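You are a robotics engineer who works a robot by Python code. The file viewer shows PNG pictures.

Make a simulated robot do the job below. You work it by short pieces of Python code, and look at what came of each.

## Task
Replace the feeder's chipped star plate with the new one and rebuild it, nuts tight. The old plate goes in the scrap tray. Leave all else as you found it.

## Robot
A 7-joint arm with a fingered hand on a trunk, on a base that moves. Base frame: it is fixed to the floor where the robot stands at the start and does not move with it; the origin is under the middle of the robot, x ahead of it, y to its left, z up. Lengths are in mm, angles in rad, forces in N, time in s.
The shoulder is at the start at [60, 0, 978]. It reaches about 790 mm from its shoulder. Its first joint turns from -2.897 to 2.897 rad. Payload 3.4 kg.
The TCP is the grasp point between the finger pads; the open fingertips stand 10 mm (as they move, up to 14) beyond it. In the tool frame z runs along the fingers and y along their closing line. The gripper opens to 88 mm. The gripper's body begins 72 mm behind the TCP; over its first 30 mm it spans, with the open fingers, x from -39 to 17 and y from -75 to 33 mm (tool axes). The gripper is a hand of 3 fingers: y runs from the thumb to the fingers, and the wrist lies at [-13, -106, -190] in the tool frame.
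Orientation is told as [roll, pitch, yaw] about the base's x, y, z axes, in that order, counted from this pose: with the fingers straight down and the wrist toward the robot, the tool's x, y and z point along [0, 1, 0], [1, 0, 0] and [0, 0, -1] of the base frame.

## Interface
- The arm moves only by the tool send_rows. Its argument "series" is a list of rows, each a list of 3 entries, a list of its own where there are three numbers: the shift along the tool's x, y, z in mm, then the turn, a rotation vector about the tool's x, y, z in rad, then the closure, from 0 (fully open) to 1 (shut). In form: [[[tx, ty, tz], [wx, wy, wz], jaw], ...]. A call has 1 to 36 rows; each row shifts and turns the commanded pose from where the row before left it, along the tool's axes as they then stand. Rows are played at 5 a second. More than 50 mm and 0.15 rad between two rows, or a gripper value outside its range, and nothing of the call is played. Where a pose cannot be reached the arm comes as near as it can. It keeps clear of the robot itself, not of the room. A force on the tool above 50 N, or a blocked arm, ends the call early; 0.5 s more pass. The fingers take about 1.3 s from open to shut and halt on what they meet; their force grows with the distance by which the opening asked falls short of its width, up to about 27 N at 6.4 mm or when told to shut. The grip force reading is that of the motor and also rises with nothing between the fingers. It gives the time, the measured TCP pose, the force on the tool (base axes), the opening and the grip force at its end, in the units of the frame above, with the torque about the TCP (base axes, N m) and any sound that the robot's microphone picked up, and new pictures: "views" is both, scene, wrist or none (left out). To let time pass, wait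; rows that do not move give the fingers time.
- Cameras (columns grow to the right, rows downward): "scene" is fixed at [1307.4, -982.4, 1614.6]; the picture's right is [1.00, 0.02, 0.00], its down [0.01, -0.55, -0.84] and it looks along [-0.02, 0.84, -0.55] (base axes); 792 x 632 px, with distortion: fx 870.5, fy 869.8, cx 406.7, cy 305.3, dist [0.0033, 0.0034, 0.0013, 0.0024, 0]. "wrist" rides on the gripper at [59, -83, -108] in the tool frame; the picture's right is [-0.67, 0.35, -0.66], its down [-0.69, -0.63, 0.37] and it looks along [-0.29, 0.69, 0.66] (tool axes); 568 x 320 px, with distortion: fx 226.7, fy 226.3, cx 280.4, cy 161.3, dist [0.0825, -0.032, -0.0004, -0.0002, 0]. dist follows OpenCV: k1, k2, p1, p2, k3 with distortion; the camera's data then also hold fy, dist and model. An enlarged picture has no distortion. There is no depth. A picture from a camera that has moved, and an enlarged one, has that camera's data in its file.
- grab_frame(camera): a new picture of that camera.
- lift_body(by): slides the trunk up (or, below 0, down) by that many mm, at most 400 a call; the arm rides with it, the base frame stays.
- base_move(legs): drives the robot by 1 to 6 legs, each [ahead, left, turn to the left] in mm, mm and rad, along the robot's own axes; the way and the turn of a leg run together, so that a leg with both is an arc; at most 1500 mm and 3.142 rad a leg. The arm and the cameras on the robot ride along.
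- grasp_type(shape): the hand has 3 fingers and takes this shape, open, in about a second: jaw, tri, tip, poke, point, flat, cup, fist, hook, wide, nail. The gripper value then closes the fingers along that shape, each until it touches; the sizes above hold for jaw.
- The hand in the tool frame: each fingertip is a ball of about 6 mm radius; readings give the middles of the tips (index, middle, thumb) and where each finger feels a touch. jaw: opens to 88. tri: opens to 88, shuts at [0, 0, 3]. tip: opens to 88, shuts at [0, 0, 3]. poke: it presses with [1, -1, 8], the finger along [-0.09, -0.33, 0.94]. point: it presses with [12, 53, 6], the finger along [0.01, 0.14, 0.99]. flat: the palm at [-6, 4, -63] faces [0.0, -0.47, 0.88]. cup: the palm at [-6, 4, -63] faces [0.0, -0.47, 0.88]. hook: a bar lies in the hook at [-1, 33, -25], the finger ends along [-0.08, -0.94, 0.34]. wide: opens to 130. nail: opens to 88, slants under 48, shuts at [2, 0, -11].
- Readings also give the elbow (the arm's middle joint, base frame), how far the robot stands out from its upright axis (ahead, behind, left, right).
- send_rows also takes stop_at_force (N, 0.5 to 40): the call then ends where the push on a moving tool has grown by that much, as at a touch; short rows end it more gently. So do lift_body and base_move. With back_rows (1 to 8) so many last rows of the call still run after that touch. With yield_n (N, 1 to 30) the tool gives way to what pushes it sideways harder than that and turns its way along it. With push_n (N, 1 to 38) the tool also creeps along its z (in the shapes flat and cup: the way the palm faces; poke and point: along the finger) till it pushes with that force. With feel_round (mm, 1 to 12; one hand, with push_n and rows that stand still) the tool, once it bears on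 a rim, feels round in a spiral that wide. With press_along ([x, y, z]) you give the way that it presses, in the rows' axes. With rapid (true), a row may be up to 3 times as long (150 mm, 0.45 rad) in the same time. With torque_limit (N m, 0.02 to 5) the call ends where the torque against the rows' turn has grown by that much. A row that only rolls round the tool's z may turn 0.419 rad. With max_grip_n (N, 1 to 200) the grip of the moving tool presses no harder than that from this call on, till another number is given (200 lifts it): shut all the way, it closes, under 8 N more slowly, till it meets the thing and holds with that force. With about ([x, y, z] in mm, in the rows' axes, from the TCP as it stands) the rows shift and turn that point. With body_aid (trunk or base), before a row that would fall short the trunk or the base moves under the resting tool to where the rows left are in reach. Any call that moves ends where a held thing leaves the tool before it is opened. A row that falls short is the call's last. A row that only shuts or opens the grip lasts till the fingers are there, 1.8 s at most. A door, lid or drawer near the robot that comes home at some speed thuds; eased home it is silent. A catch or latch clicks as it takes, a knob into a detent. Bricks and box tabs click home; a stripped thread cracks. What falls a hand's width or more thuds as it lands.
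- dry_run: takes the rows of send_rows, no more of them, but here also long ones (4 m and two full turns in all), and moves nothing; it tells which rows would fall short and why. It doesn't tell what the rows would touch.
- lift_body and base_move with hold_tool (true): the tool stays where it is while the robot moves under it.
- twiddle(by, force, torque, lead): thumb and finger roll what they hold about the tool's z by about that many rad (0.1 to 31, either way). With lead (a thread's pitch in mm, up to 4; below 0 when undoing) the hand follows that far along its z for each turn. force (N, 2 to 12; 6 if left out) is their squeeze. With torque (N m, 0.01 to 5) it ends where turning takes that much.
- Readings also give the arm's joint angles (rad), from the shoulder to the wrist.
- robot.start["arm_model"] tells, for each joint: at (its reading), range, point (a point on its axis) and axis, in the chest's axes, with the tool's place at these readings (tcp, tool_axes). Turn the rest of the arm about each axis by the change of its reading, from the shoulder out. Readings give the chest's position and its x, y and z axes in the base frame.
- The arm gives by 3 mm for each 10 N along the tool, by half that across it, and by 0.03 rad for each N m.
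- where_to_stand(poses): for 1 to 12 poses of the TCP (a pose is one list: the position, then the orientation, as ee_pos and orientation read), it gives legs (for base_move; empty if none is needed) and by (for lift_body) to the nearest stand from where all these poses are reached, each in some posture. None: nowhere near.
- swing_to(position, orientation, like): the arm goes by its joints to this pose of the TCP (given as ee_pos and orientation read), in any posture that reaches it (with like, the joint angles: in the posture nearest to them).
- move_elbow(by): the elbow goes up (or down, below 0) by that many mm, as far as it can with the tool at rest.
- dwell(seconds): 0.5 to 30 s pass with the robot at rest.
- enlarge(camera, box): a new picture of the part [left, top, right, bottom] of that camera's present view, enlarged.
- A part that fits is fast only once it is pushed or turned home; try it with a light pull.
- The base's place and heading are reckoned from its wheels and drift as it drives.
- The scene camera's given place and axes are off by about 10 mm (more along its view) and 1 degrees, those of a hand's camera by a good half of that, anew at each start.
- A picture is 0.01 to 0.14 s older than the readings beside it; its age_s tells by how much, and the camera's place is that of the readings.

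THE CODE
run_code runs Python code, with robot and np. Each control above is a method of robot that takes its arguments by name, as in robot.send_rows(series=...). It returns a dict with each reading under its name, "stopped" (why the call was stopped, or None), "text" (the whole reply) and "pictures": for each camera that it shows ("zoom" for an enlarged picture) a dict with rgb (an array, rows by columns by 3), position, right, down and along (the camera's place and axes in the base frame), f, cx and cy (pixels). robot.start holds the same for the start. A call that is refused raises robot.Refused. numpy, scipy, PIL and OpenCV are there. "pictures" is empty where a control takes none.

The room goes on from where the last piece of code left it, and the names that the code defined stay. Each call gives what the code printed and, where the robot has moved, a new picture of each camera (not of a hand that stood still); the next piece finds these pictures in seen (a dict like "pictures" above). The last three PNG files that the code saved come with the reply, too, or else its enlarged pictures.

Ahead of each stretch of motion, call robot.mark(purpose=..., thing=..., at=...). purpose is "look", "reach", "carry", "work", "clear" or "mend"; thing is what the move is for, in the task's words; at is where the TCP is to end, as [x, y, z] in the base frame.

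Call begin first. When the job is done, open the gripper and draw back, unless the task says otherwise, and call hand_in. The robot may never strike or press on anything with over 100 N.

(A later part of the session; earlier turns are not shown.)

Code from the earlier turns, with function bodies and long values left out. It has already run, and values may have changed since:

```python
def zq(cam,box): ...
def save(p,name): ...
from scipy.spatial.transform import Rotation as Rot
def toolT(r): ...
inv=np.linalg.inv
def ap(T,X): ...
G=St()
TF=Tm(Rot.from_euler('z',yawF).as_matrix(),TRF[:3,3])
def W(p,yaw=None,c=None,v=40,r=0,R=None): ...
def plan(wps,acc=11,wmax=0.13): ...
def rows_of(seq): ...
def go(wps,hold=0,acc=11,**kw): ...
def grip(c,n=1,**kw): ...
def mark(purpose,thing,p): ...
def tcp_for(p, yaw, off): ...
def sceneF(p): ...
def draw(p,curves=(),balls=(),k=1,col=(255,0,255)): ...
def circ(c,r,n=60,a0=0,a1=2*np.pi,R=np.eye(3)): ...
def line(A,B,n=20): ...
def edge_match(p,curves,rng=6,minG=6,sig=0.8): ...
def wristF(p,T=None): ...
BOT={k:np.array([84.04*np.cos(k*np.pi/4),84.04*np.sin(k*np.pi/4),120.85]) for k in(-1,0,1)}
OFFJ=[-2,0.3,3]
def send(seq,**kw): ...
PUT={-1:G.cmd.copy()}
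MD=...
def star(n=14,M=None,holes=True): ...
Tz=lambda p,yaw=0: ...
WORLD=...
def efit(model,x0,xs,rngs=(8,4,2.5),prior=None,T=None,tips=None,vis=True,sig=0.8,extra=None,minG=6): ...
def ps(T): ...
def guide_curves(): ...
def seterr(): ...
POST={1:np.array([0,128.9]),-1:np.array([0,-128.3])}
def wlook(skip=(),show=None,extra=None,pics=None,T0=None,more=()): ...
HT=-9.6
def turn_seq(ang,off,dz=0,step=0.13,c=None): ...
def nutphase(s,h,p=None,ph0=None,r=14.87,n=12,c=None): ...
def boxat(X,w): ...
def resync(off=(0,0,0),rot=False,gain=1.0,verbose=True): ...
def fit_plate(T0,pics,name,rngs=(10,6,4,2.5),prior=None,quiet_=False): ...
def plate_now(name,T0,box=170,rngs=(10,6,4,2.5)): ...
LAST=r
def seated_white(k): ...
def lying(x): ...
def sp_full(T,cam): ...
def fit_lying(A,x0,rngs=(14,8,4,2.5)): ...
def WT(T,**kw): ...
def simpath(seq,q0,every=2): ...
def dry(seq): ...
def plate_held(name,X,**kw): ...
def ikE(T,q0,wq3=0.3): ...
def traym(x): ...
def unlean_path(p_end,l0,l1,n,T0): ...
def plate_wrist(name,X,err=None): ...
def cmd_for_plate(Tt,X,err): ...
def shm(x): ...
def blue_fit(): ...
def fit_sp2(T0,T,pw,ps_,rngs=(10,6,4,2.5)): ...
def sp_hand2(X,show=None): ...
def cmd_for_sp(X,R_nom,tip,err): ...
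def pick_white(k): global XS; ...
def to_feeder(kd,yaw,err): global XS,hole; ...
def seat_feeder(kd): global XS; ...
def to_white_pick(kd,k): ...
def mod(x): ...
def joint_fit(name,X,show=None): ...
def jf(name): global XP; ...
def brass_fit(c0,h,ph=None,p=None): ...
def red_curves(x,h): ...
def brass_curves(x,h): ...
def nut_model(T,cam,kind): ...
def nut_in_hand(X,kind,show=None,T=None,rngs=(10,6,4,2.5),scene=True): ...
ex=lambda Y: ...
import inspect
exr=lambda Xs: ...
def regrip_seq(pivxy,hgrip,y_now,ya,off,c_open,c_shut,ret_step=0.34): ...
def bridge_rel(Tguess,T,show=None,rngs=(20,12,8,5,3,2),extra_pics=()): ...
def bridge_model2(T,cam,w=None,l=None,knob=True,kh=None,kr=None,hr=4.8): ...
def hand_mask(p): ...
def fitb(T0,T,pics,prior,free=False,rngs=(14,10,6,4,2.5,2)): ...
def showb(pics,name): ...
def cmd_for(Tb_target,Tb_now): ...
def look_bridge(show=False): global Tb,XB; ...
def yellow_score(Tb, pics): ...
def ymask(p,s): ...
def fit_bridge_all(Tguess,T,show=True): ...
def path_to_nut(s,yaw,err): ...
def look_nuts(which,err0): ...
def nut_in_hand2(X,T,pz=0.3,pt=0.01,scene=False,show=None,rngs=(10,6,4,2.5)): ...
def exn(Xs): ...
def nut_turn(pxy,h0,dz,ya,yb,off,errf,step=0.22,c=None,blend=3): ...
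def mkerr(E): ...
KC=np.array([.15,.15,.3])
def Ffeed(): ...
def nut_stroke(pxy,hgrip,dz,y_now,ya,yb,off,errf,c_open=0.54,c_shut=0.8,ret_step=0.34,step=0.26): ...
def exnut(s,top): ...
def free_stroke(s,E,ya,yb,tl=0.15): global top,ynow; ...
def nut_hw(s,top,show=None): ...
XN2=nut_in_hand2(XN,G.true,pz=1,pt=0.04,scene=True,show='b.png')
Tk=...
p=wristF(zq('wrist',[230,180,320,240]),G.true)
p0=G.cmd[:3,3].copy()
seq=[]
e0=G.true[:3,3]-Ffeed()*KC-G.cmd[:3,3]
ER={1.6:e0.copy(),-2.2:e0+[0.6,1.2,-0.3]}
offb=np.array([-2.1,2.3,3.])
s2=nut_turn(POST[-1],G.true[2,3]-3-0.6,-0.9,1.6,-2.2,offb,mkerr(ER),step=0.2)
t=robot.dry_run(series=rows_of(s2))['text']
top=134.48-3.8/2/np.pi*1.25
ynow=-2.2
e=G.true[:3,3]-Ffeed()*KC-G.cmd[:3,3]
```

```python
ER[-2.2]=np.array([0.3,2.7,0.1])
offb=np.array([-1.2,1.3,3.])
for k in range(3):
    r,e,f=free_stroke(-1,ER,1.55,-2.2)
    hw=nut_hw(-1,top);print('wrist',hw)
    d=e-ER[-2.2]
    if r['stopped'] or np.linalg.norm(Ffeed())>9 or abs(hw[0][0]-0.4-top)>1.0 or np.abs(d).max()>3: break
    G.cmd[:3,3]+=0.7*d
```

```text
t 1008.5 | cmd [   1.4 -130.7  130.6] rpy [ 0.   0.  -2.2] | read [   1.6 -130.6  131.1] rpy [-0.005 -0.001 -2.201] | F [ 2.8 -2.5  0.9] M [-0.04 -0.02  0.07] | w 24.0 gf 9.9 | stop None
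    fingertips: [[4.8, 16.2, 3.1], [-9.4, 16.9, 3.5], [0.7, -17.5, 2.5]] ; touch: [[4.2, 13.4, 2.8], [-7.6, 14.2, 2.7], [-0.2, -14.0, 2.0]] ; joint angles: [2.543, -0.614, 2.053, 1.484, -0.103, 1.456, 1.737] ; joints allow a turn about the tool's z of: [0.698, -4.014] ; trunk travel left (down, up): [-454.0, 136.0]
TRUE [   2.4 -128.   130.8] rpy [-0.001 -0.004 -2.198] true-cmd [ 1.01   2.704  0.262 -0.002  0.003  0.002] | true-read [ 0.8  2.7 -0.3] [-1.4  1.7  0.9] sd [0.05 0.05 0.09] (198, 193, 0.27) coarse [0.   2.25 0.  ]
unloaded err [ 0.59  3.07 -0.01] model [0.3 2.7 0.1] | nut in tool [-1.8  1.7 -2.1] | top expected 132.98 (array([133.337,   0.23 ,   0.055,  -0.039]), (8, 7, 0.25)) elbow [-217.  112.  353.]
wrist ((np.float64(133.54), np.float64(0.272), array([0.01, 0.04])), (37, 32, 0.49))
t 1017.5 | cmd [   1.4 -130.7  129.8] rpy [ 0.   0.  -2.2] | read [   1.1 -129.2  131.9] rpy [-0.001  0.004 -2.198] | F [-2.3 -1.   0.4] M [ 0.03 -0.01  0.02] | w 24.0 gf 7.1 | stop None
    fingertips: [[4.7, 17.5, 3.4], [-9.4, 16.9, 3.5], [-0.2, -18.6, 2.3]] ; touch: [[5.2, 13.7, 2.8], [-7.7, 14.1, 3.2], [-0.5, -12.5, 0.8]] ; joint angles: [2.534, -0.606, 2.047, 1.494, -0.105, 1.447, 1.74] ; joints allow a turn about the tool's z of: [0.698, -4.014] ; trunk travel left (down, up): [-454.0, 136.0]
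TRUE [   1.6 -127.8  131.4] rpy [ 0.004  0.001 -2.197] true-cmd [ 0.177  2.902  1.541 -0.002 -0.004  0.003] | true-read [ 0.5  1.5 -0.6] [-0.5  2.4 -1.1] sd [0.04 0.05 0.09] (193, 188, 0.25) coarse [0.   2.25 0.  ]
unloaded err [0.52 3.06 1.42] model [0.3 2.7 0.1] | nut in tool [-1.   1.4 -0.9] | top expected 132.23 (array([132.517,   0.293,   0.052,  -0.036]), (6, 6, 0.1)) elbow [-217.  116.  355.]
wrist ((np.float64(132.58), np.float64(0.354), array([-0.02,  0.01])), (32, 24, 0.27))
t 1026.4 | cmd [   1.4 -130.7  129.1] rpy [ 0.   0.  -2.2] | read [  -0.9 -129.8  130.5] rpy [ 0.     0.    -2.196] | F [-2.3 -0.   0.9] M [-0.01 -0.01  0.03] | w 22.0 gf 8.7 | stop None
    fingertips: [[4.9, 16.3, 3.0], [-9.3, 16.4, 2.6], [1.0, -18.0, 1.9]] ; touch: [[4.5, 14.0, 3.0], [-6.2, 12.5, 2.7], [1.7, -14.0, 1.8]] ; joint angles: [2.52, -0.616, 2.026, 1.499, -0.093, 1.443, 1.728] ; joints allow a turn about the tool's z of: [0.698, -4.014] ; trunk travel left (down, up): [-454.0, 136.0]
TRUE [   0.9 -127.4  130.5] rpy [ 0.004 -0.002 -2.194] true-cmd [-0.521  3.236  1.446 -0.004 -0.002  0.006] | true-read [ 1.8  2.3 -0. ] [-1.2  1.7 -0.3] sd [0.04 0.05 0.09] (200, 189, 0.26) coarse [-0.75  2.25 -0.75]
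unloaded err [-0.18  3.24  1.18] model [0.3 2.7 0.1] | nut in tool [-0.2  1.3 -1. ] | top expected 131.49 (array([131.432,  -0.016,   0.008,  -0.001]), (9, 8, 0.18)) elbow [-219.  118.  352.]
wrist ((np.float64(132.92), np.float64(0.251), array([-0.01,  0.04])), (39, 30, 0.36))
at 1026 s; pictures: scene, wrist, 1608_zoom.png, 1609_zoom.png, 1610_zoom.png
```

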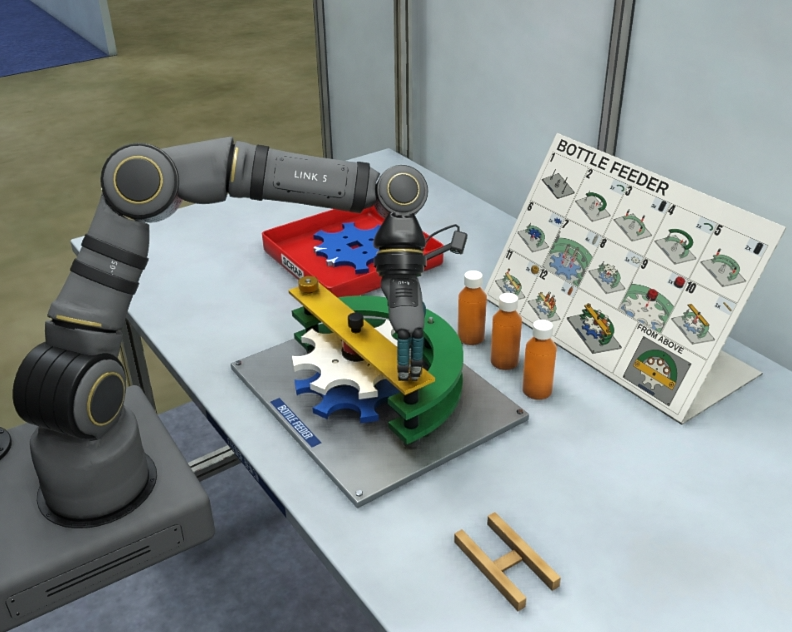

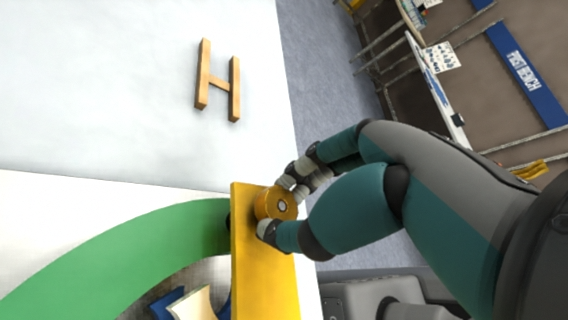

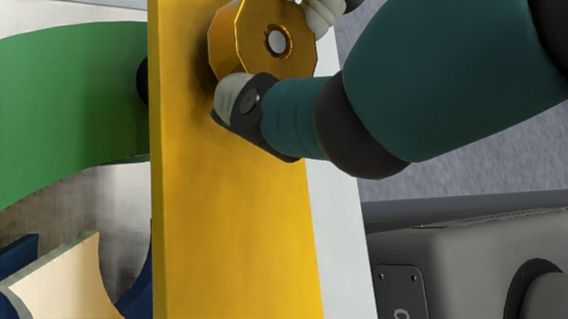

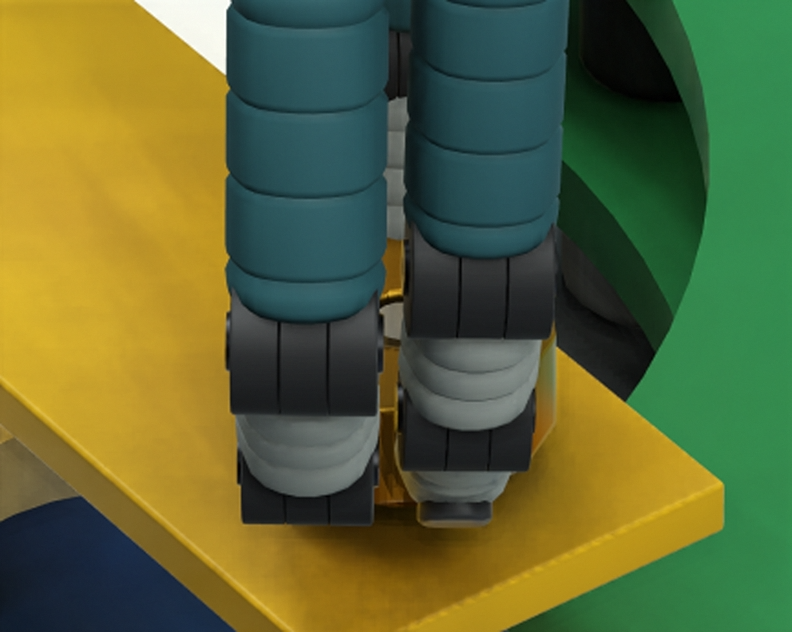

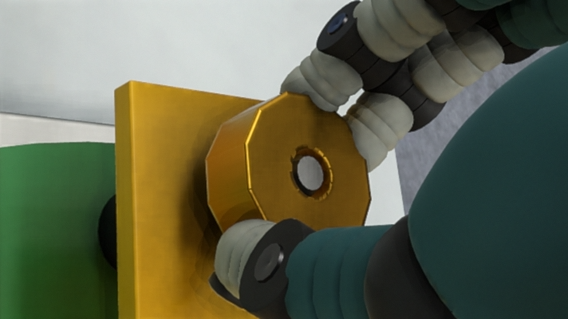

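```python
G.cmd[:3,3]+=d
for k in range(2):
    r,e,f=free_stroke(-1,ER,1.55,-2.2)
    hw=nut_hw(-1,top);print('wrist',hw)
    d=e-ER[-2.2]
    if r['stopped'] or np.linalg.norm(Ffeed())>9 or np.abs(d).max()>3: print('break');break
    G.cmd[:3,3]+=0.8*d
```

```text
t 1035.1 | cmd [   1.4 -130.7  128.3] rpy [ 0.   0.  -2.2] | read [   2.1 -130.4  130. ] rpy [-0.006 -0.002 -2.199] | F [ 2.5 -0.2 -0.6] M [0.01 0.01 0.04] | w 21.8 gf 10.2 | stop None
    fingertips: [[4.9, 16.3, 3.0], [-8.8, 17.5, 3.6], [-0.9, -18.3, 2.9]] ; touch: [[2.7, 14.5, 3.1], [-8.6, 13.0, 3.2], [-2.8, -13.9, 3.0]] ; joint angles: [2.527, -0.635, 2.019, 1.487, -0.077, 1.449, 1.716] ; joints allow a turn about the tool's z of: [0.698, -4.014] ; trunk travel left (down, up): [-454.0, 136.0]
TRUE [   2.8 -128.5  129.6] rpy [-0.002 -0.004 -2.196] true-cmd [ 1.367  2.13   1.216 -0.003  0.004  0.004] | true-read [ 0.7  1.9 -0.5] [-0.5  2.2 -1.2] sd [0.04 0.05 0.09] (207, 197, 0.25) coarse [0.75 2.25 0.  ]
unloaded err [1.   2.16 1.4 ] model [0.3 2.7 0.1] | nut in tool [-2.4  1.5 -1.2] | top expected 130.74 (array([130.817,   0.302,  -0.102,   0.075]), (10, 9, 0.27)) elbow [-215.  118.  351.]
wrist ((np.float64(132.18), np.float64(0.287), array([ 0.01, -0.  ])), (38, 34, 0.36))
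t 1044.0 | cmd [   1.4 -130.7  127.6] rpy [ 0.   0.  -2.2] | read [   1.  -130.3  127.5] rpy [-0.003  0.    -2.202] | F [ 1.7 -1.5  0.8] M [-0.01  0.01  0.  ] | w 22.1 gf 10.0 | stop None
    fingertips: [[5.4, 16.0, 3.1], [-8.9, 17.5, 3.4], [0.0, -18.2, 1.5]] ; touch: [[2.6, 13.0, 4.5], [-9.2, 13.0, 3.0], [0.4, -14.1, 2.1]] ; joint angles: [2.513, -0.646, 1.995, 1.497, -0.058, 1.44, 1.705] ; joints allow a turn about the tool's z of: [0.698, -4.189] ; trunk travel left (down, up): [-454.0, 136.0]
TRUE [   1.5 -129.   127.8] rpy [ 0.001 -0.002 -2.198] true-cmd [ 0.043  1.609  0.219 -0.002  0.001  0.002] | true-read [0.5 1.2 0.3] [ 0.4  2.3 -0.9] sd [0.05 0.05 0.08] (203, 192, 0.26) coarse [0.75 2.25 0.75]
unloaded err [-0.22  1.84 -0.02] model [0.3 2.7 0.1] | nut in tool [-1.6  0.3 -2.2] | top expected 129.99 (array([130.06 ,   0.181,  -0.015,   0.012]), (12, 8, 0.67)) elbow [-215.  121.  348.]
wrist ((np.float64(130.68), np.float64(0.167), array([0.02, 0.01])), (39, 31, 0.37))
at 1044 s; pictures: scene, wrist, 1627_zoom.png, 1628_zoom.png, 1629_zoom.png
```

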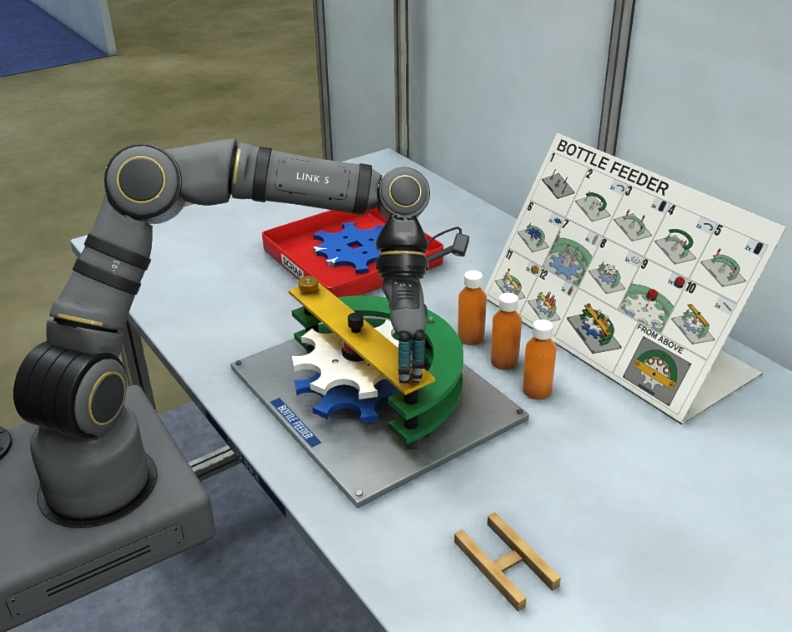

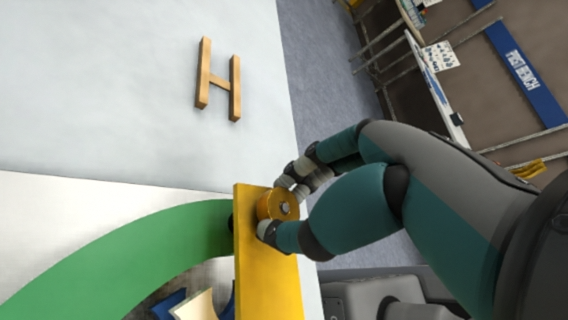

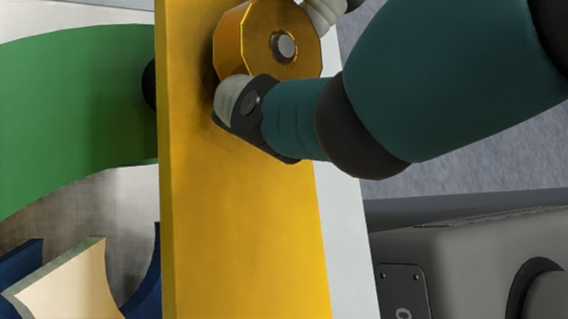

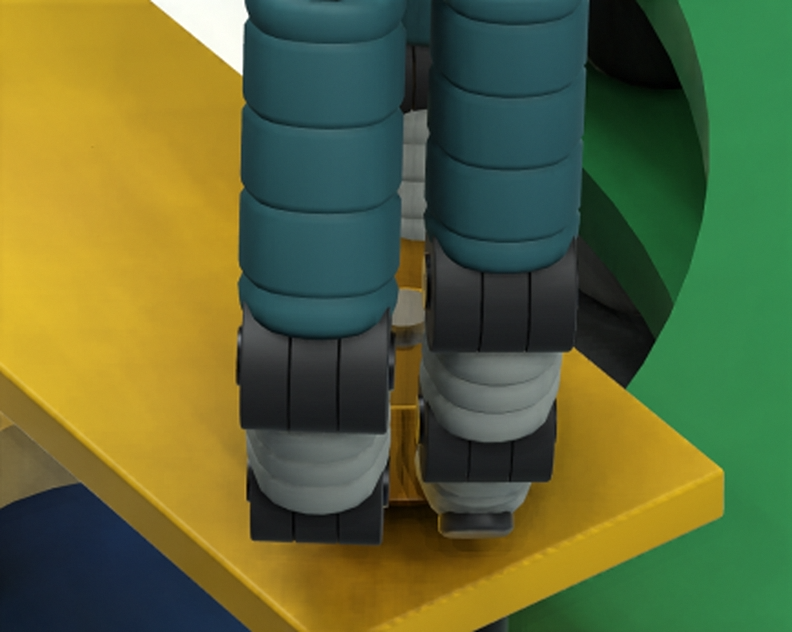

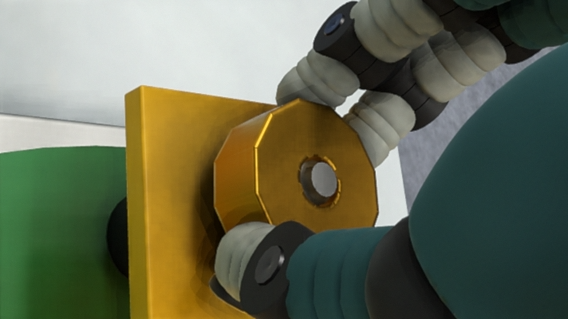

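```python
ya=1.48
offt=np.array([-0.8,1.2,3.])
seq=nut_stroke(POST[-1],top-5.5,0,ynow,ya,None,offt,mkerr(ER),c_open=0.54,c_shut=0.82)
t=robot.dry_run(series=rows_of(seq))['text'];assert t.startswith('every row is in reach'),t
mark('work','brass nut',seq[-1][0][:3,3])
r=send(seq,max_grip_n=14)
assert not r['stopped'] and np.linalg.norm(Ffeed())<12
s2=nut_turn(POST[-1],top-5.5,-0.7,ya,-2.3,offt,mkerr(ER),step=0.14)
print(len(s2))
mark('work','brass nut',s2[-1][0][:3,3])
r=send(s2,torque_limit=0.13)
print(nutphase(-1,129.5))
if r['stopped']: G.cmd=inv(TF)@toolT(LAST);resync(gain=1.0,rot=True)
G.err=np.array([0,1.5,0.]);wlook(skip=('old',),extra=exnut(-1,129.5));off2=ap(inv(G.true),[*POST[-1],124.]);print(off2)
```

```text
t 1049.3 | cmd [  -0.1 -130.   127.2] rpy [0.   0.   1.48] | read [  -0.5 -129.4  127.2] rpy [ 0.004 -0.002  1.483] | F [ 0.4 -0.1 -0.6] M [-0.05 -0.    0.  ] | w 22.0 gf 14.2 | stop None
    fingertips: [[4.4, 16.1, 2.8], [-8.7, 15.8, 3.6], [-0.3, -16.7, 1.5]] ; touch: [[5.1, 13.7, 3.7], [-6.8, 11.8, 3.6], [1.3, -14.4, 1.6]] ; joint angles: [1.326, 1.309, 1.791, 1.25, -0.717, 1.787, -1.375] ; joints allow a turn about the tool's z of: [4.363, -0.524] ; trunk travel left (down, up): [-454.0, 136.0]
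28
t 1054.4 | cmd [   0.3 -129.   126.9] rpy [ 0.    0.   -1.21] | read [   0.7 -128.8  128.3] rpy [ 0.001  0.    -1.481] | F [-0.3 -1.6  0.4] M [-0.04 -0.02  0.11] | w 18.8 gf 13.7 | stop stopped in row 23: the torque grew by the amount asked; the commanded pose is now the measured one
    fingertips: [[5.3, 16.1, 3.8], [-8.7, 15.8, 3.6], [-0.8, -18.0, 1.9]] ; touch: [[3.8, 13.2, 4.1], [-6.6, 11.9, 2.9], [0.3, -14.2, 2.2]] ; joint angles: [2.152, -0.279, 1.833, 1.873, -0.389, 0.953, 1.351] ; joints allow a turn about the tool's z of: [1.396, -3.491] ; trunk travel left (down, up): [-453.0, 137.0] ; stopped in row 23: the torque grew by the amount asked; the commanded pose is now the measured one
(array([129.474,  -0.006,   0.101,  -0.06 ]), (33, 26, 0.34))
resync [ 0.1  0.1 -0.3] rot [0. 0. 0.]
TRUE [  -0.2 -127.   126.8] rpy [ 0.004 -0.005 -1.48 ] true-cmd [-1.04   1.684 -1.303 -0.005 -0.003  0.001] | true-read [-0.9  1.8 -1.6] [-1.1  2.1 -1.3] sd [0.03 0.05 0.07] (218, 208, 0.14) coarse [-0.75  0.75 -1.5 ]
[0.088 1.286 2.802]
at 1054 s; pictures: scene, wrist, 1637_zoom.png, 1638_zoom.png, 1639_zoom.png
```

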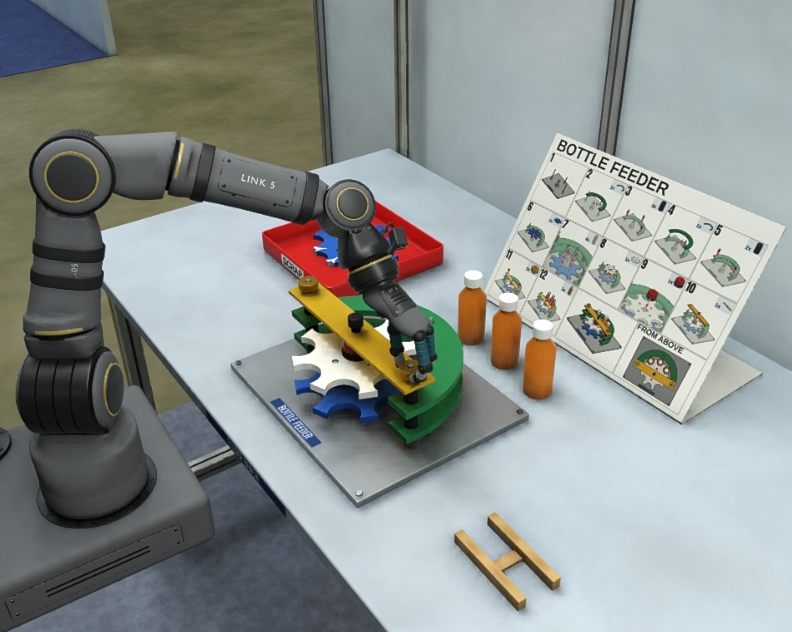

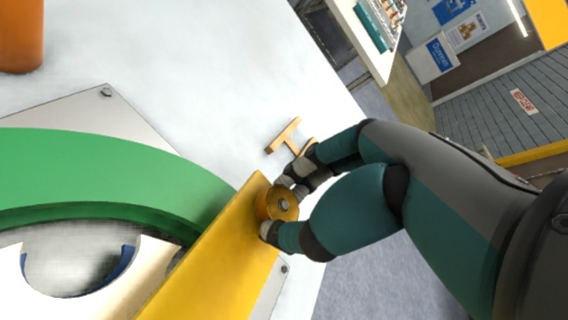

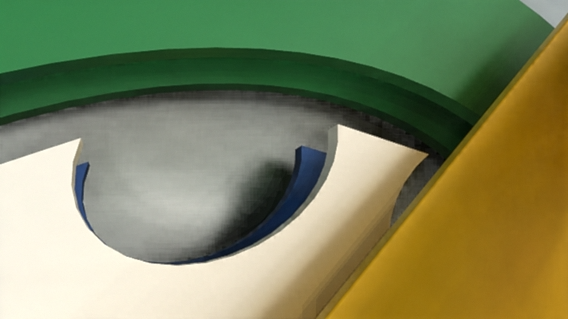

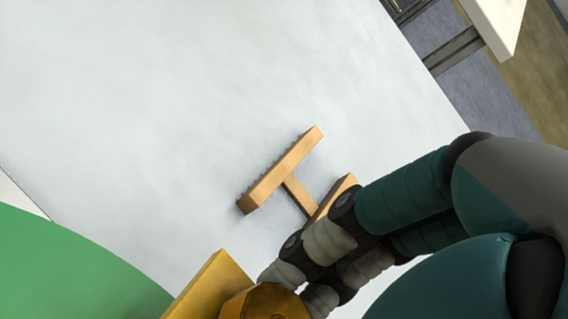

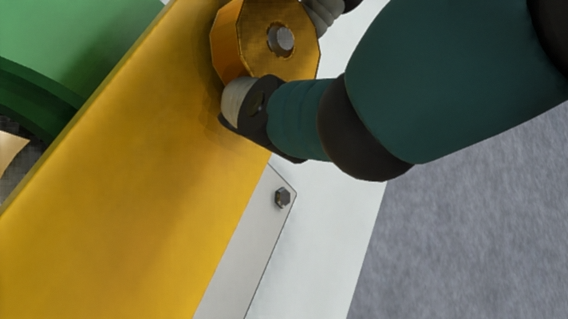

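```python
s2=turn_seq(-0.55,off2+[-0.8,0,0],dz=-0.05,step=0.025,c=0.875)
s2=[(G.cmd.copy(),0.875)]+s2
mark('work','brass nut',s2[-1][0][:3,3])
r=send(s2,torque_limit=0.3,max_grip_n=200)
print(nutphase(-1,129.5))
```

```text
t 1061.0 | cmd [   0.8 -128.7  128.1] rpy [ 0.001  0.    -1.481] | read [  -0.8 -129.5  127.5] rpy [ 0.004 -0.002 -1.84 ] | F [-0.6 -2.3  0.7] M [-0.02  0.    0.38] | w 17.0 gf 24.7 | stop stopped in row 19: the torque grew by the amount asked; the commanded pose is now the measured one
    fingertips: [[2.2, 16.5, 3.4], [-8.1, 15.4, 3.1], [-2.4, -17.8, 1.4]] ; touch: [[0.5, 14.4, 3.8], [-8.5, 10.7, 3.1], [-0.9, -14.9, 2.2]] ; joint angles: [2.32, -0.492, 1.913, 1.705, -0.199, 1.176, 1.52] ; joints allow a turn about the tool's z of: [1.047, -3.84] ; trunk travel left (down, up): [-453.0, 137.0] ; stopped in row 19: the torque grew by the amount asked; the commanded pose is now the measured one
(array([130.025,   0.249,  -0.022,   0.018]), (23, 22, 0.26))
at 1061 s; pictures: scene, wrist, 1642_zoom.png
```

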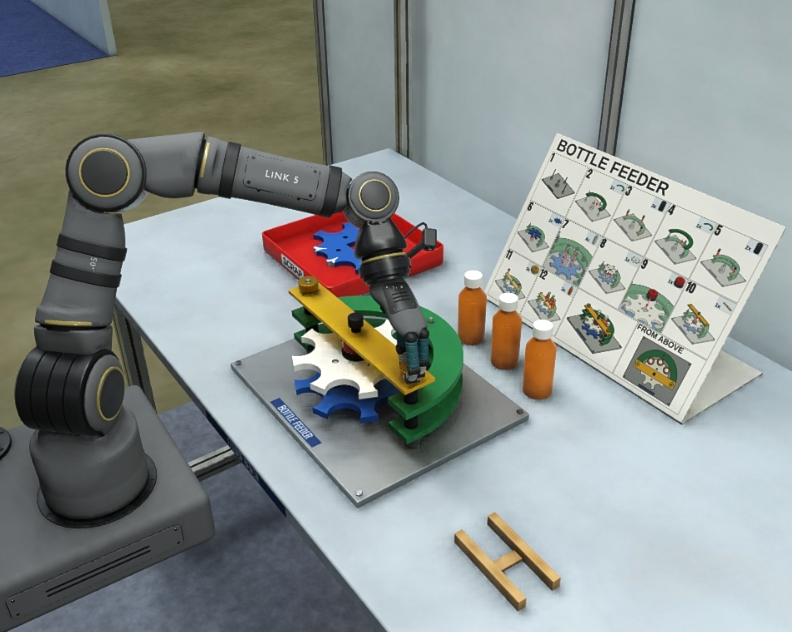

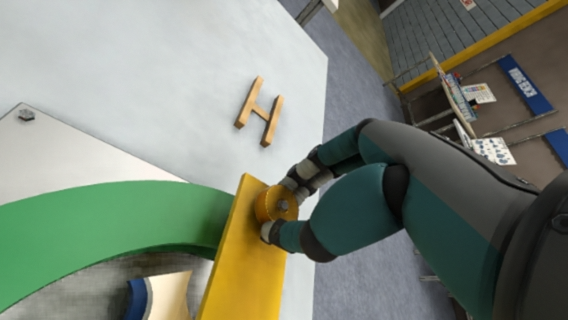

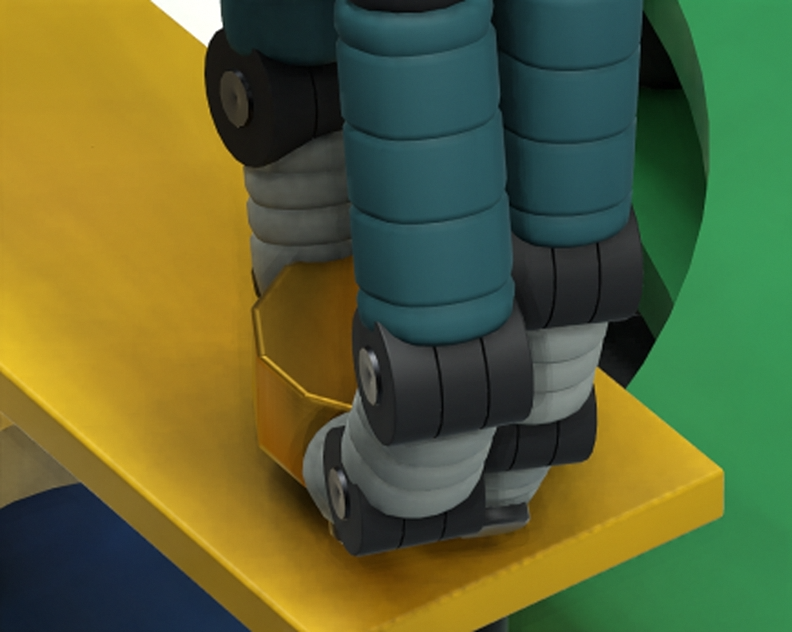

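```python
pb=zq('scene',boxat([228,-55,50],190));save(pb['rgb'],'a.png')
print(BOT,PUT,OFFJ,{k:ps(v) for k,v in WORLD['plates'].items()})
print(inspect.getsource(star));print(MD)
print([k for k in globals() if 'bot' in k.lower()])
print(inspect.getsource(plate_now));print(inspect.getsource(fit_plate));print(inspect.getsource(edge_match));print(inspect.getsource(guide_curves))
```

```text
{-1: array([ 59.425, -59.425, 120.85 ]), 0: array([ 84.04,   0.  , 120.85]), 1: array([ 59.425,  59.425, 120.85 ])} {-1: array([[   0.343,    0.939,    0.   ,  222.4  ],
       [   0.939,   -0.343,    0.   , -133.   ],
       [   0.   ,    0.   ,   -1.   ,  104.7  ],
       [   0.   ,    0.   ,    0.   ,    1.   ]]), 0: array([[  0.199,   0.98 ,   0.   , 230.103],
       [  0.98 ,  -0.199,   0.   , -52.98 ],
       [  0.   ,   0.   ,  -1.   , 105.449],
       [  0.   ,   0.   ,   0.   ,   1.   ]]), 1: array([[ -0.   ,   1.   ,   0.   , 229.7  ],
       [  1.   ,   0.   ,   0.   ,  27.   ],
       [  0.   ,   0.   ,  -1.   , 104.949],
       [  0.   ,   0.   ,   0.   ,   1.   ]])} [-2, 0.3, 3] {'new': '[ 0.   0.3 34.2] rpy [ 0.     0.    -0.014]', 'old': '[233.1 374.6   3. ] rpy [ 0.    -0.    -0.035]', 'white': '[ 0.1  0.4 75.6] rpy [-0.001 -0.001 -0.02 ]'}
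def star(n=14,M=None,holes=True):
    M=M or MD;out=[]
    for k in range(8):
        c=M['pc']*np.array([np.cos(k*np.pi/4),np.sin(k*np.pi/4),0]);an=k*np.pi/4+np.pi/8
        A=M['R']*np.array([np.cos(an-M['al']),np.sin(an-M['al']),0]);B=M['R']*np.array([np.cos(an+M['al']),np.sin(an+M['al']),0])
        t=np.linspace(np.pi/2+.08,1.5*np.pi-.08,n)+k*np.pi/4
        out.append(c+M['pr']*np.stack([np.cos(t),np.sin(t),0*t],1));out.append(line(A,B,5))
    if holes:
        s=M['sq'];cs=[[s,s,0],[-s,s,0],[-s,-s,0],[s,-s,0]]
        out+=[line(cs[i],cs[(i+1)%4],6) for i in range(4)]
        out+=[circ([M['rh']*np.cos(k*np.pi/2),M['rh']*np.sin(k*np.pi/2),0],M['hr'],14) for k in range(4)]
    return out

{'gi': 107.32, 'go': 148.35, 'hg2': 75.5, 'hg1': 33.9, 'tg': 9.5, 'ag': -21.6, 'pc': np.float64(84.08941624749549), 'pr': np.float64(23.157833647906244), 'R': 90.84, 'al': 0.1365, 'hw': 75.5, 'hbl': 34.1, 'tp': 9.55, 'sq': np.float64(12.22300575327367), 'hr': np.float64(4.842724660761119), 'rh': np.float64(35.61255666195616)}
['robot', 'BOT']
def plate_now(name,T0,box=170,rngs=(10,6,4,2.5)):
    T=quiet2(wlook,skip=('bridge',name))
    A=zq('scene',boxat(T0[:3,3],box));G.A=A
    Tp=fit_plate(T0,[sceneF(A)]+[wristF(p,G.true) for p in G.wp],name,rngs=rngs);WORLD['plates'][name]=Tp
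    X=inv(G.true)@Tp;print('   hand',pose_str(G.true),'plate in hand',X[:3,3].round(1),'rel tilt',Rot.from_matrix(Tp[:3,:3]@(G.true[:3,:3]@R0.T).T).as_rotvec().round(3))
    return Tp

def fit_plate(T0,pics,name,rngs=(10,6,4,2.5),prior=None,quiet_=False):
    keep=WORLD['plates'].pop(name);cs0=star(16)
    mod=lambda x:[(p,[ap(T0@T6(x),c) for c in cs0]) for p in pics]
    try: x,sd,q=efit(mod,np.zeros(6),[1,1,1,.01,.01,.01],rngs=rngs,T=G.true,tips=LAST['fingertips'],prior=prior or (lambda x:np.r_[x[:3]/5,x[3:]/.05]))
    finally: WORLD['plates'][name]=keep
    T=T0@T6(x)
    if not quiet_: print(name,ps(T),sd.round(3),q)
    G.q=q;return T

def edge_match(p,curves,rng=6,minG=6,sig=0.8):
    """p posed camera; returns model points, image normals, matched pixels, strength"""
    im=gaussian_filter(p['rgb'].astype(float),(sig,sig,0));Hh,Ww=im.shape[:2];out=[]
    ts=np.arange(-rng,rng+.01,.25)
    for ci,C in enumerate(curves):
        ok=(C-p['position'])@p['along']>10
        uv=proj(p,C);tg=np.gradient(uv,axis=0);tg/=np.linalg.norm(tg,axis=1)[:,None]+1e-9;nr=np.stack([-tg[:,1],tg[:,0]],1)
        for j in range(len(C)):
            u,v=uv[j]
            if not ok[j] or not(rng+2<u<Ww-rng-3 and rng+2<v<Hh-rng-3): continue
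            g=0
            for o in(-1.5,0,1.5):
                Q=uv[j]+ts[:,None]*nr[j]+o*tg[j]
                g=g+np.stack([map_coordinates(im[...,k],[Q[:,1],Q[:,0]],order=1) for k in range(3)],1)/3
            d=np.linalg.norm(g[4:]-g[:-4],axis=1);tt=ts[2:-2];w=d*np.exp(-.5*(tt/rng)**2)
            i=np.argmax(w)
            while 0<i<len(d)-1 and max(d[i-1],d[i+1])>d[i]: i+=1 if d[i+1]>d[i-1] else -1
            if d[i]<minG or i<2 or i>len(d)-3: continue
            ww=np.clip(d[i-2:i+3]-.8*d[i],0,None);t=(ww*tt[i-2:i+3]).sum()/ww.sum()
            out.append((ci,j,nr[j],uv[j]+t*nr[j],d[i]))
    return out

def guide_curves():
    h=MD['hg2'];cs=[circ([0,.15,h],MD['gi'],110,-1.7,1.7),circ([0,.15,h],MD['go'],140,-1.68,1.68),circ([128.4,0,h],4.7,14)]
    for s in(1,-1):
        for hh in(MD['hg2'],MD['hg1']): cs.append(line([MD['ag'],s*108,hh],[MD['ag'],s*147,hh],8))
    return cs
at 1061 s; pictures: a.png
```

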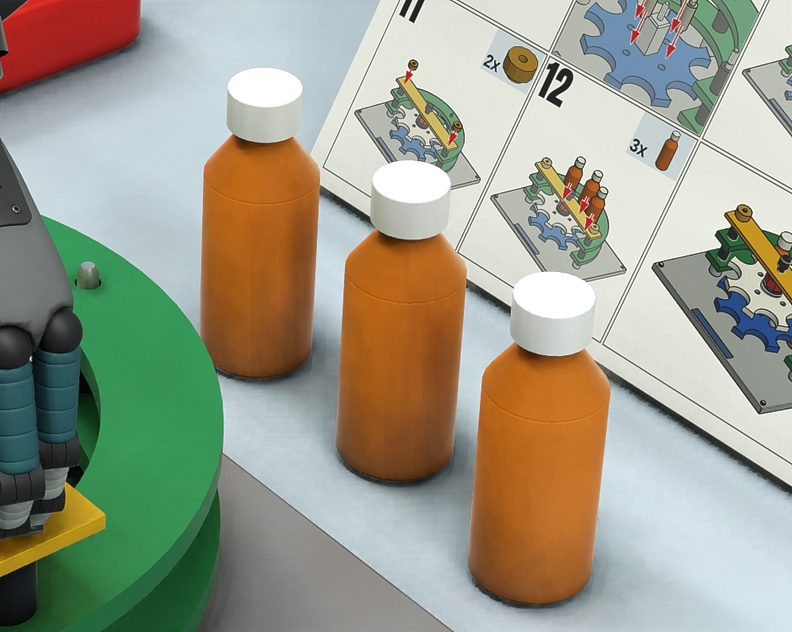

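```python
BT=dict(rb=21.6,hs=84.,rc=13.8,H=119.05,hc=16.,hb=1.0)
def bottle_model(Tt,cam,M=None,parts='all'):
    """Tt: frame at the middle of the bottle's foot"""
    M=M or BT;c=ap(inv(Tt),cam);th=np.arctan2(c[1],c[0]);D=np.hypot(c[0],c[1]);cs=[]
    def sil(r,z0,z1,n):
        al=np.arccos(min(r/D,1));return [line([r*np.cos(th+s*al),r*np.sin(th+s*al),z0],[r*np.cos(th+s*al),r*np.sin(th+s*al),z1],n) for s in(1,-1)],al
    if parts in('all','body'):
        l,al=sil(M['rb'],4,M['hs']-3,24);cs+=l
        cs.append(circ([0,0,M['hb']],M['rb'],30,th-al*.9,th+al*.9))
    if parts in('all','cap'):
        l,al=sil(M['rc'],M['H']-M['hc']+1.5,M['H']-2,6);cs+=l
        cs.append(circ([0,0,M['H']-.3],M['rc'],20,th+al*1.05,th+2*np.pi-al*1.05))
        cs.append(circ([0,0,M['H']-M['hc']],M['rc'],16,th-al*.8,th+al*.8))
    return [ap(Tt,c_) for c_ in cs]
pics={k:sceneF(zq('scene',boxat([*WORLD['bottles'][k][:2],50],130))) for k in (-1,0,1)}
def modB(x):
    M=dict(BT,rb=x[6],rc=x[7],H=x[8],hc=x[9],hb=x[10]);return [(pics[k],bottle_model(Tz([x[2*i],x[2*i+1],HT]),pics[k]['position'],M)) for i,k in enumerate((-1,0,1))]
x0=np.r_[np.concatenate([WORLD['bottles'][k][:2] for k in (-1,0,1)]),21.6,13.8,119.05,16,1]
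x,sd,q=efit(modB,x0,np.ones(11),rngs=(20,12,8,5,3),vis=False,prior=lambda x:[(x[8]-119.05)/.05])
print(x.round(2),sd.round(2),q)
ims=[draw(p_,cs)[:,200:600] for p_,cs in modB(x)];save(np.hstack(ims),'a.png')
```

```text
[ 220.17 -137.7   228.18  -56.19  227.49   24.06   21.6    13.76  119.05   15.67    0.99] [0.07 0.06 0.07 0.07 0.07 0.08 0.01 0.02 0.05 0.05 0.08] (367, 331, 0.22)
at 1061 s; pictures: a.png
```

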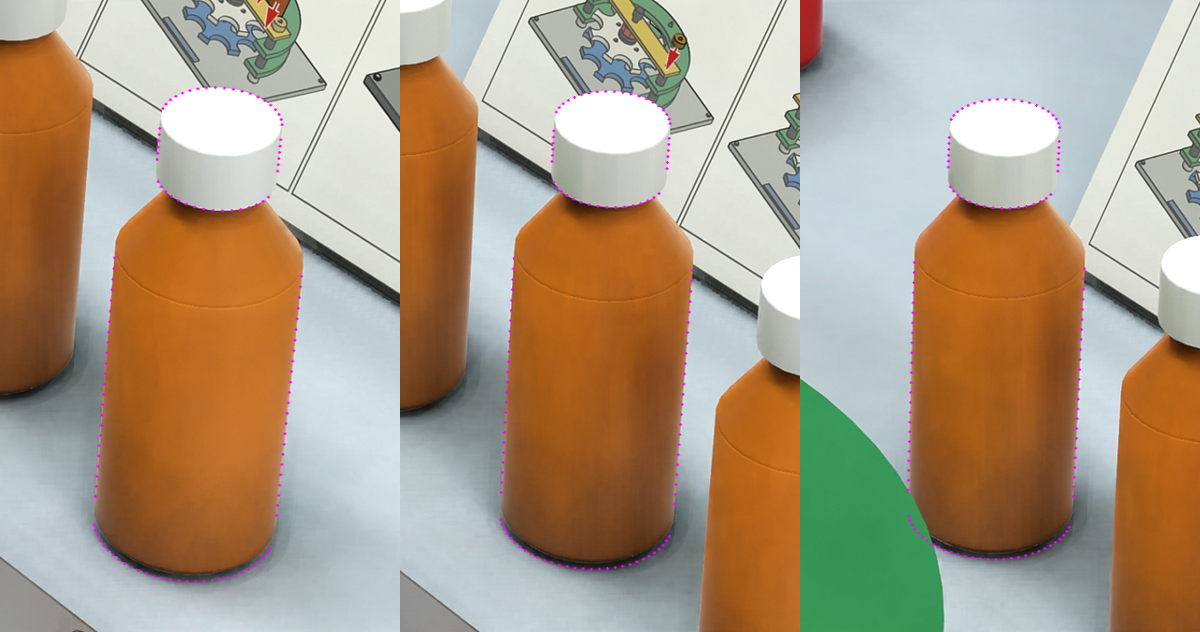

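```python
BT.update(rb=21.6,rc=13.76,hc=15.7,hb=2.2)
BP={-1:x[0:2].copy(),0:x[2:4].copy(),1:x[4:6].copy()}
for k in BP: WORLD['bottles'][k]=np.array([*BP[k],HT-1.7])
WORLD['nuts'][-1]=np.array([*POST[-1],112.3])
OFFB=np.array([-1.8,1.0,3.]);CAPT=HT+119.05
YP={-1:-0.35,0:-0.2,1:0.0};YQ={-1:-0.6,0:0.0,1:0.6}
G.cmd=inv(TF)@toolT(LAST);resync(gain=1.0,rot=True);p0=G.cmd[:3,3].copy()
tgt=tcp_for([*BP[-1],CAPT+14],YP[-1],OFFB)-np.array([-2.5,1.5,0.])
def wps1(p0): return [W(p0+[0,0,40],R=G.cmd[:3,:3],c=0.52,r=22),W([tgt[0]-15,tgt[1],165],yaw=YP[-1]-0.08,c=0.52,r=30),W(tgt,yaw=YP[-1],c=0.52,v=25)]
keepc=G.c;G.c=0.52;seq=plan(wps1(p0));G.c=keepc
t=robot.dry_run(series=rows_of([(G.cmd.copy(),0.52)]+seq))['text'];print(t);simpath(seq,LAST['joint angles'],3)
assert t.startswith('every row is in reach')
mark('clear','brass nut',p0+[0,0,40])
r=grip(0.52)
G.cmd=inv(TF)@toolT(LAST);resync(gain=1.0,rot=True);p0=G.cmd[:3,3].copy()
mark('reach','bottle',tgt)
r=go(wps1(p0))
print(nutphase(-1,129.5),nutphase(1,129.5))
```

```text
resync [ 1.   0.2 -0. ] rot [0. 0. 0.]
would fall short: row 16, 17 (row 16: joint 1 at its end (1 is at the shoulder); short by 10.0 mm and 0.035 rad; another posture of the arm reaches the last pose; with body_aid the robot looks for a place from which the rows are in reach)
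fingertips at the last pose, as now bent (base frame): [[1477.0, 12.0, 952.0], [1478.0, 1.0, 953.0], [1444.0, -1.0, 955.0]]
0 [   0. -129.  133.] [ 2.32 -0.48  1.91  1.69 -0.2   1.2   1.51] dq 0.02 e 0.0 [-256.  123.  372.]
3 [  23. -130.  167.] [ 2.36 -0.45  1.94  1.57 -0.22  1.21  1.36] dq 0.09 e 0.0 [-258.  114.  375.]
6 [  78. -132.  167.] [ 2.53 -0.47  2.1   1.48 -0.14  1.02  1.02] dq 0.12 e 0.0 [-244.  101.  371.]
9 [ 133. -134.  166.] [ 2.78 -0.52  2.32  1.33  0.03  0.88  0.6 ] dq 0.15 e 0.0 [-223.   77.  361.]
12 [ 188. -136.  164.] [ 2.86 -0.79  2.1   1.06  0.7   0.96 -0.07] dq 0.33 e 0.0 [-173.   71.  317.]
15 [ 220. -137.  131.] [ 2.86 -1.19  1.57  0.96  1.51  1.17 -0.43] dq 0.05 e 4.7 [-129.   77.  243.]
16 [ 222. -137.  126.] [ 2.86 -1.2   1.57  0.96  1.53  1.17 -0.44] dq 0.02 e 5.2 [-128.   77.  240.]
Traceback (most recent call last):
  File "code258", line 12, in <module>
    assert t.startswith('every row is in reach')
           ~~~~~~~~~~~~^^^^^^^^^^^^^^^^^^^^^^^^^
AssertionError
at 1061 s; pictures: scene, wrist, 1648_zoom.png
```

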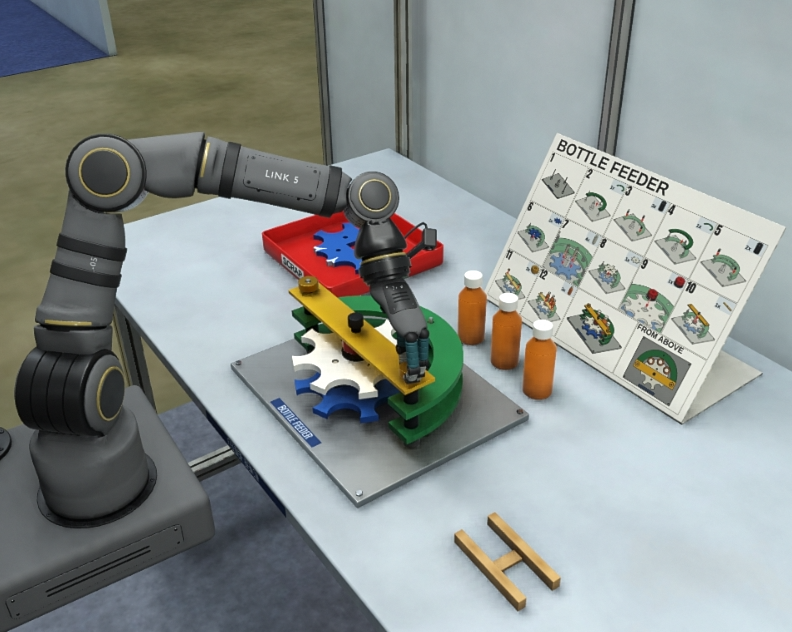

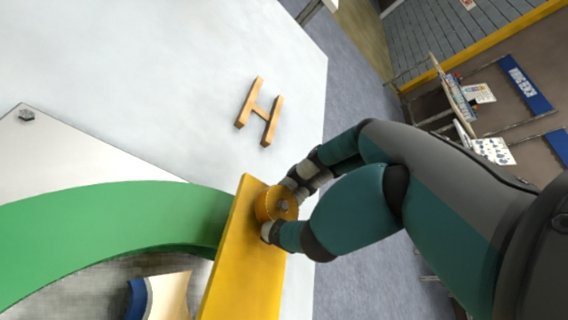

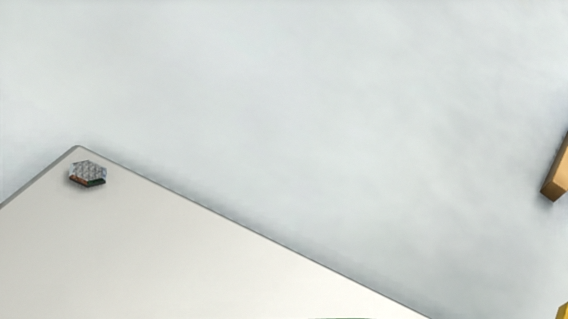

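```python
def wps1(p0,y1=-0.55,a1=10): return [W(p0+[0,0,24],R=G.cmd[:3,:3],c=0.52,r=10),W([a1,-132,168],yaw=y1,c=0.52,r=25),W([tgt[0]-15,tgt[1],165],yaw=YP[-1],c=0.52,r=30),W(tgt,yaw=YP[-1],c=0.52,v=25)]
for y1,a1 in ((-0.55,10),(-0.45,25)):
    keepc=G.c;G.c=0.52;seq=plan(wps1(p0,y1,a1));G.c=keepc
    t=robot.dry_run(series=rows_of([(G.cmd.copy(),0.52)]+seq))['text'];print(len(seq),t);q=simpath(seq,LAST['joint angles'],3)
```

```text
20 every row is in reach
fingertips at the last pose, as now bent (base frame): [[1477.0, 12.0, 953.0], [1478.0, 1.0, 954.0], [1444.0, -1.0, 955.0]]
0 [   0. -129.  133.] [ 2.32 -0.48  1.91  1.69 -0.2   1.2   1.51] dq 0.02 e 0.0 [-256.  123.  372.]
3 [   2. -130.  154.] [ 2.22 -0.34  1.86  1.73 -0.32  1.12  1.39] dq 0.08 e 0.0 [-285.  108.  388.]
6 [   5. -131.  159.] [ 2.05 -0.    1.83  1.87 -0.64  0.98  1.27] dq 0.14 e 0.0 [-338.   46.  407.]
9 [   9. -131.  164.] [ 2.07  0.28  1.92  1.93 -0.82  0.88  0.99] dq 0.12 e 0.0 [-376.  -14.  400.]
12 [  41. -133.  168.] [ 1.78  0.47  1.69  1.82 -0.86  0.85  0.66] dq 0.24 e 0.0 [-368.  -65.  380.]
15 [ 161. -136.  166.] [ 1.04  0.8   1.28  1.24 -1.07  1.03  0.54] dq 0.23 e 0.0 [-252. -100.  321.]
18 [ 220. -137.  132.] [ 0.76  1.01  1.18  0.89 -1.14  1.05  0.41] dq 0.03 e 0.0 [-191.  -87.  274.]
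19 [ 222. -137.  126.] [ 0.75  1.02  1.17  0.89 -1.15  1.04  0.41] dq 0.01 e 0.0 [-190.  -87.  272.]
21 every row is in reach
fingertips at the last pose, as now bent (base frame): [[1477.0, 12.0, 953.0], [1478.0, 1.0, 954.0], [1444.0, -1.0, 955.0]]
0 [   0. -129.  133.] [ 2.32 -0.48  1.91  1.69 -0.2   1.2   1.51] dq 0.02 e 0.0 [-256.  123.  372.]
3 [   4. -130.  153.] [ 2.24 -0.36  1.87  1.72 -0.3   1.13  1.39] dq 0.07 e 0.0 [-281.  110.  386.]
6 [  10. -130.  158.] [ 2.09 -0.1   1.83  1.84 -0.53  0.95  1.21] dq 0.10 e 0.0 [-325.   66.  404.]
9 [  18. -131.  163.] [ 2.07  0.16  1.86  1.9  -0.7   0.84  0.96] dq 0.11 e 0.0 [-360.   10.  405.]
12 [  27. -132.  165.] [ 1.95  0.39  1.78  1.88 -0.73  0.78  0.57] dq 0.13 e 0.0 [-379.  -44.  390.]
15 [ 127. -135.  166.] [ 1.21  0.66  1.3   1.44 -0.94  0.93  0.53] dq 0.23 e 0.0 [-288.  -93.  347.]
18 [ 214. -137.  145.] [ 0.76  0.95  1.13  0.9  -1.07  1.05  0.39] dq 0.10 e 0.0 [-197.  -83.  285.]
20 [ 222. -137.  126.] [ 0.74  0.99  1.11  0.89 -1.09  1.02  0.4 ] dq 0.01 e 0.0 [-190.  -83.  276.]
at 1061 s; pictures: scene, wrist
```

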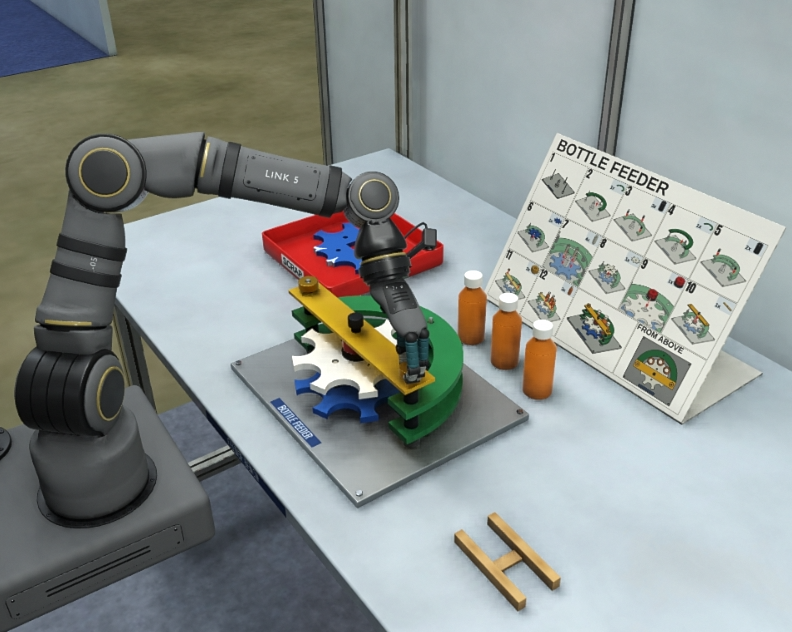

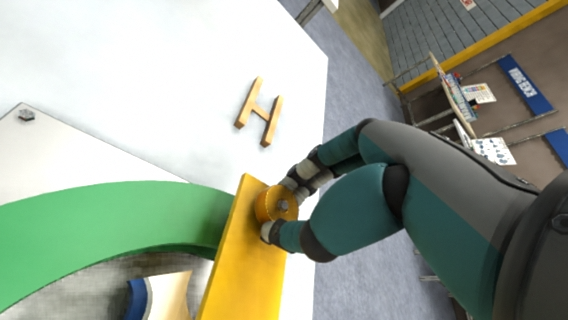

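```python
mark('clear','brass nut',p0+[0,0,24])
r=grip(0.52)
G.cmd=inv(TF)@toolT(LAST);resync(gain=1.0,rot=True);p0=G.cmd[:3,3].copy()
mark('reach','bottle',tgt)
seq=plan(wps1(p0,-0.5,20))
t=robot.dry_run(series=rows_of(seq))['text'];assert t.startswith('every row is in reach'),t
r=send(seq)
print(nutphase(-1,129.5),nutphase(1,129.5))
```

```text
t 1062.4 | cmd [   0.2 -129.2  127.5] rpy [ 0.004 -0.002 -1.84 ] | read [  -0.8 -129.   127.3] rpy [ 0.002 -0.006 -1.849] | F [-0.7  0.7  0.6] M [ 0.01 -0.02 -0.01] | w 42.2 gf 0.0 | stop None
    mean force: [0.01, -0.6, 0.43] ; fingertips: [[5.0, 26.5, 3.1], [-9.5, 26.3, 3.2], [-0.2, -28.5, 1.8]] ; joint angles: [2.323, -0.496, 1.913, 1.702, -0.194, 1.182, 1.524] ; joints allow a turn about the tool's z of: [1.047, -3.84] ; trunk travel left (down, up): [-453.0, 137.0]
resync [1.3 0.3 0.4] rot [0. 0. 0.]
t 1067.2 | cmd [ 222.3 -137.2  126.4] rpy [ 0.    0.   -0.35] | read [ 221.6 -137.7  125.6] rpy [ 0.     0.    -0.349] | F [ 0.7 -0.5 -0.2] M [-0.01  0.02  0.03] | w 42.9 gf 0.1 | stop None
    fingertips: [[5.0, 26.5, 3.1], [-9.5, 26.3, 3.2], [-0.2, -28.5, 1.8]] ; joint angles: [0.744, 0.972, 1.077, 0.911, -1.049, 0.998, 0.394] ; joints allow a turn about the tool's z of: [0.698, -0.524] ; trunk travel left (down, up): [-453.0, 137.0]
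(array([129.399,   0.252,   0.054,  -0.022]), (47, 42, 0.24)) None
at 1067 s; pictures: scene, wrist, 1655_zoom.png, 1658_zoom.png, 1659_zoom.png
```

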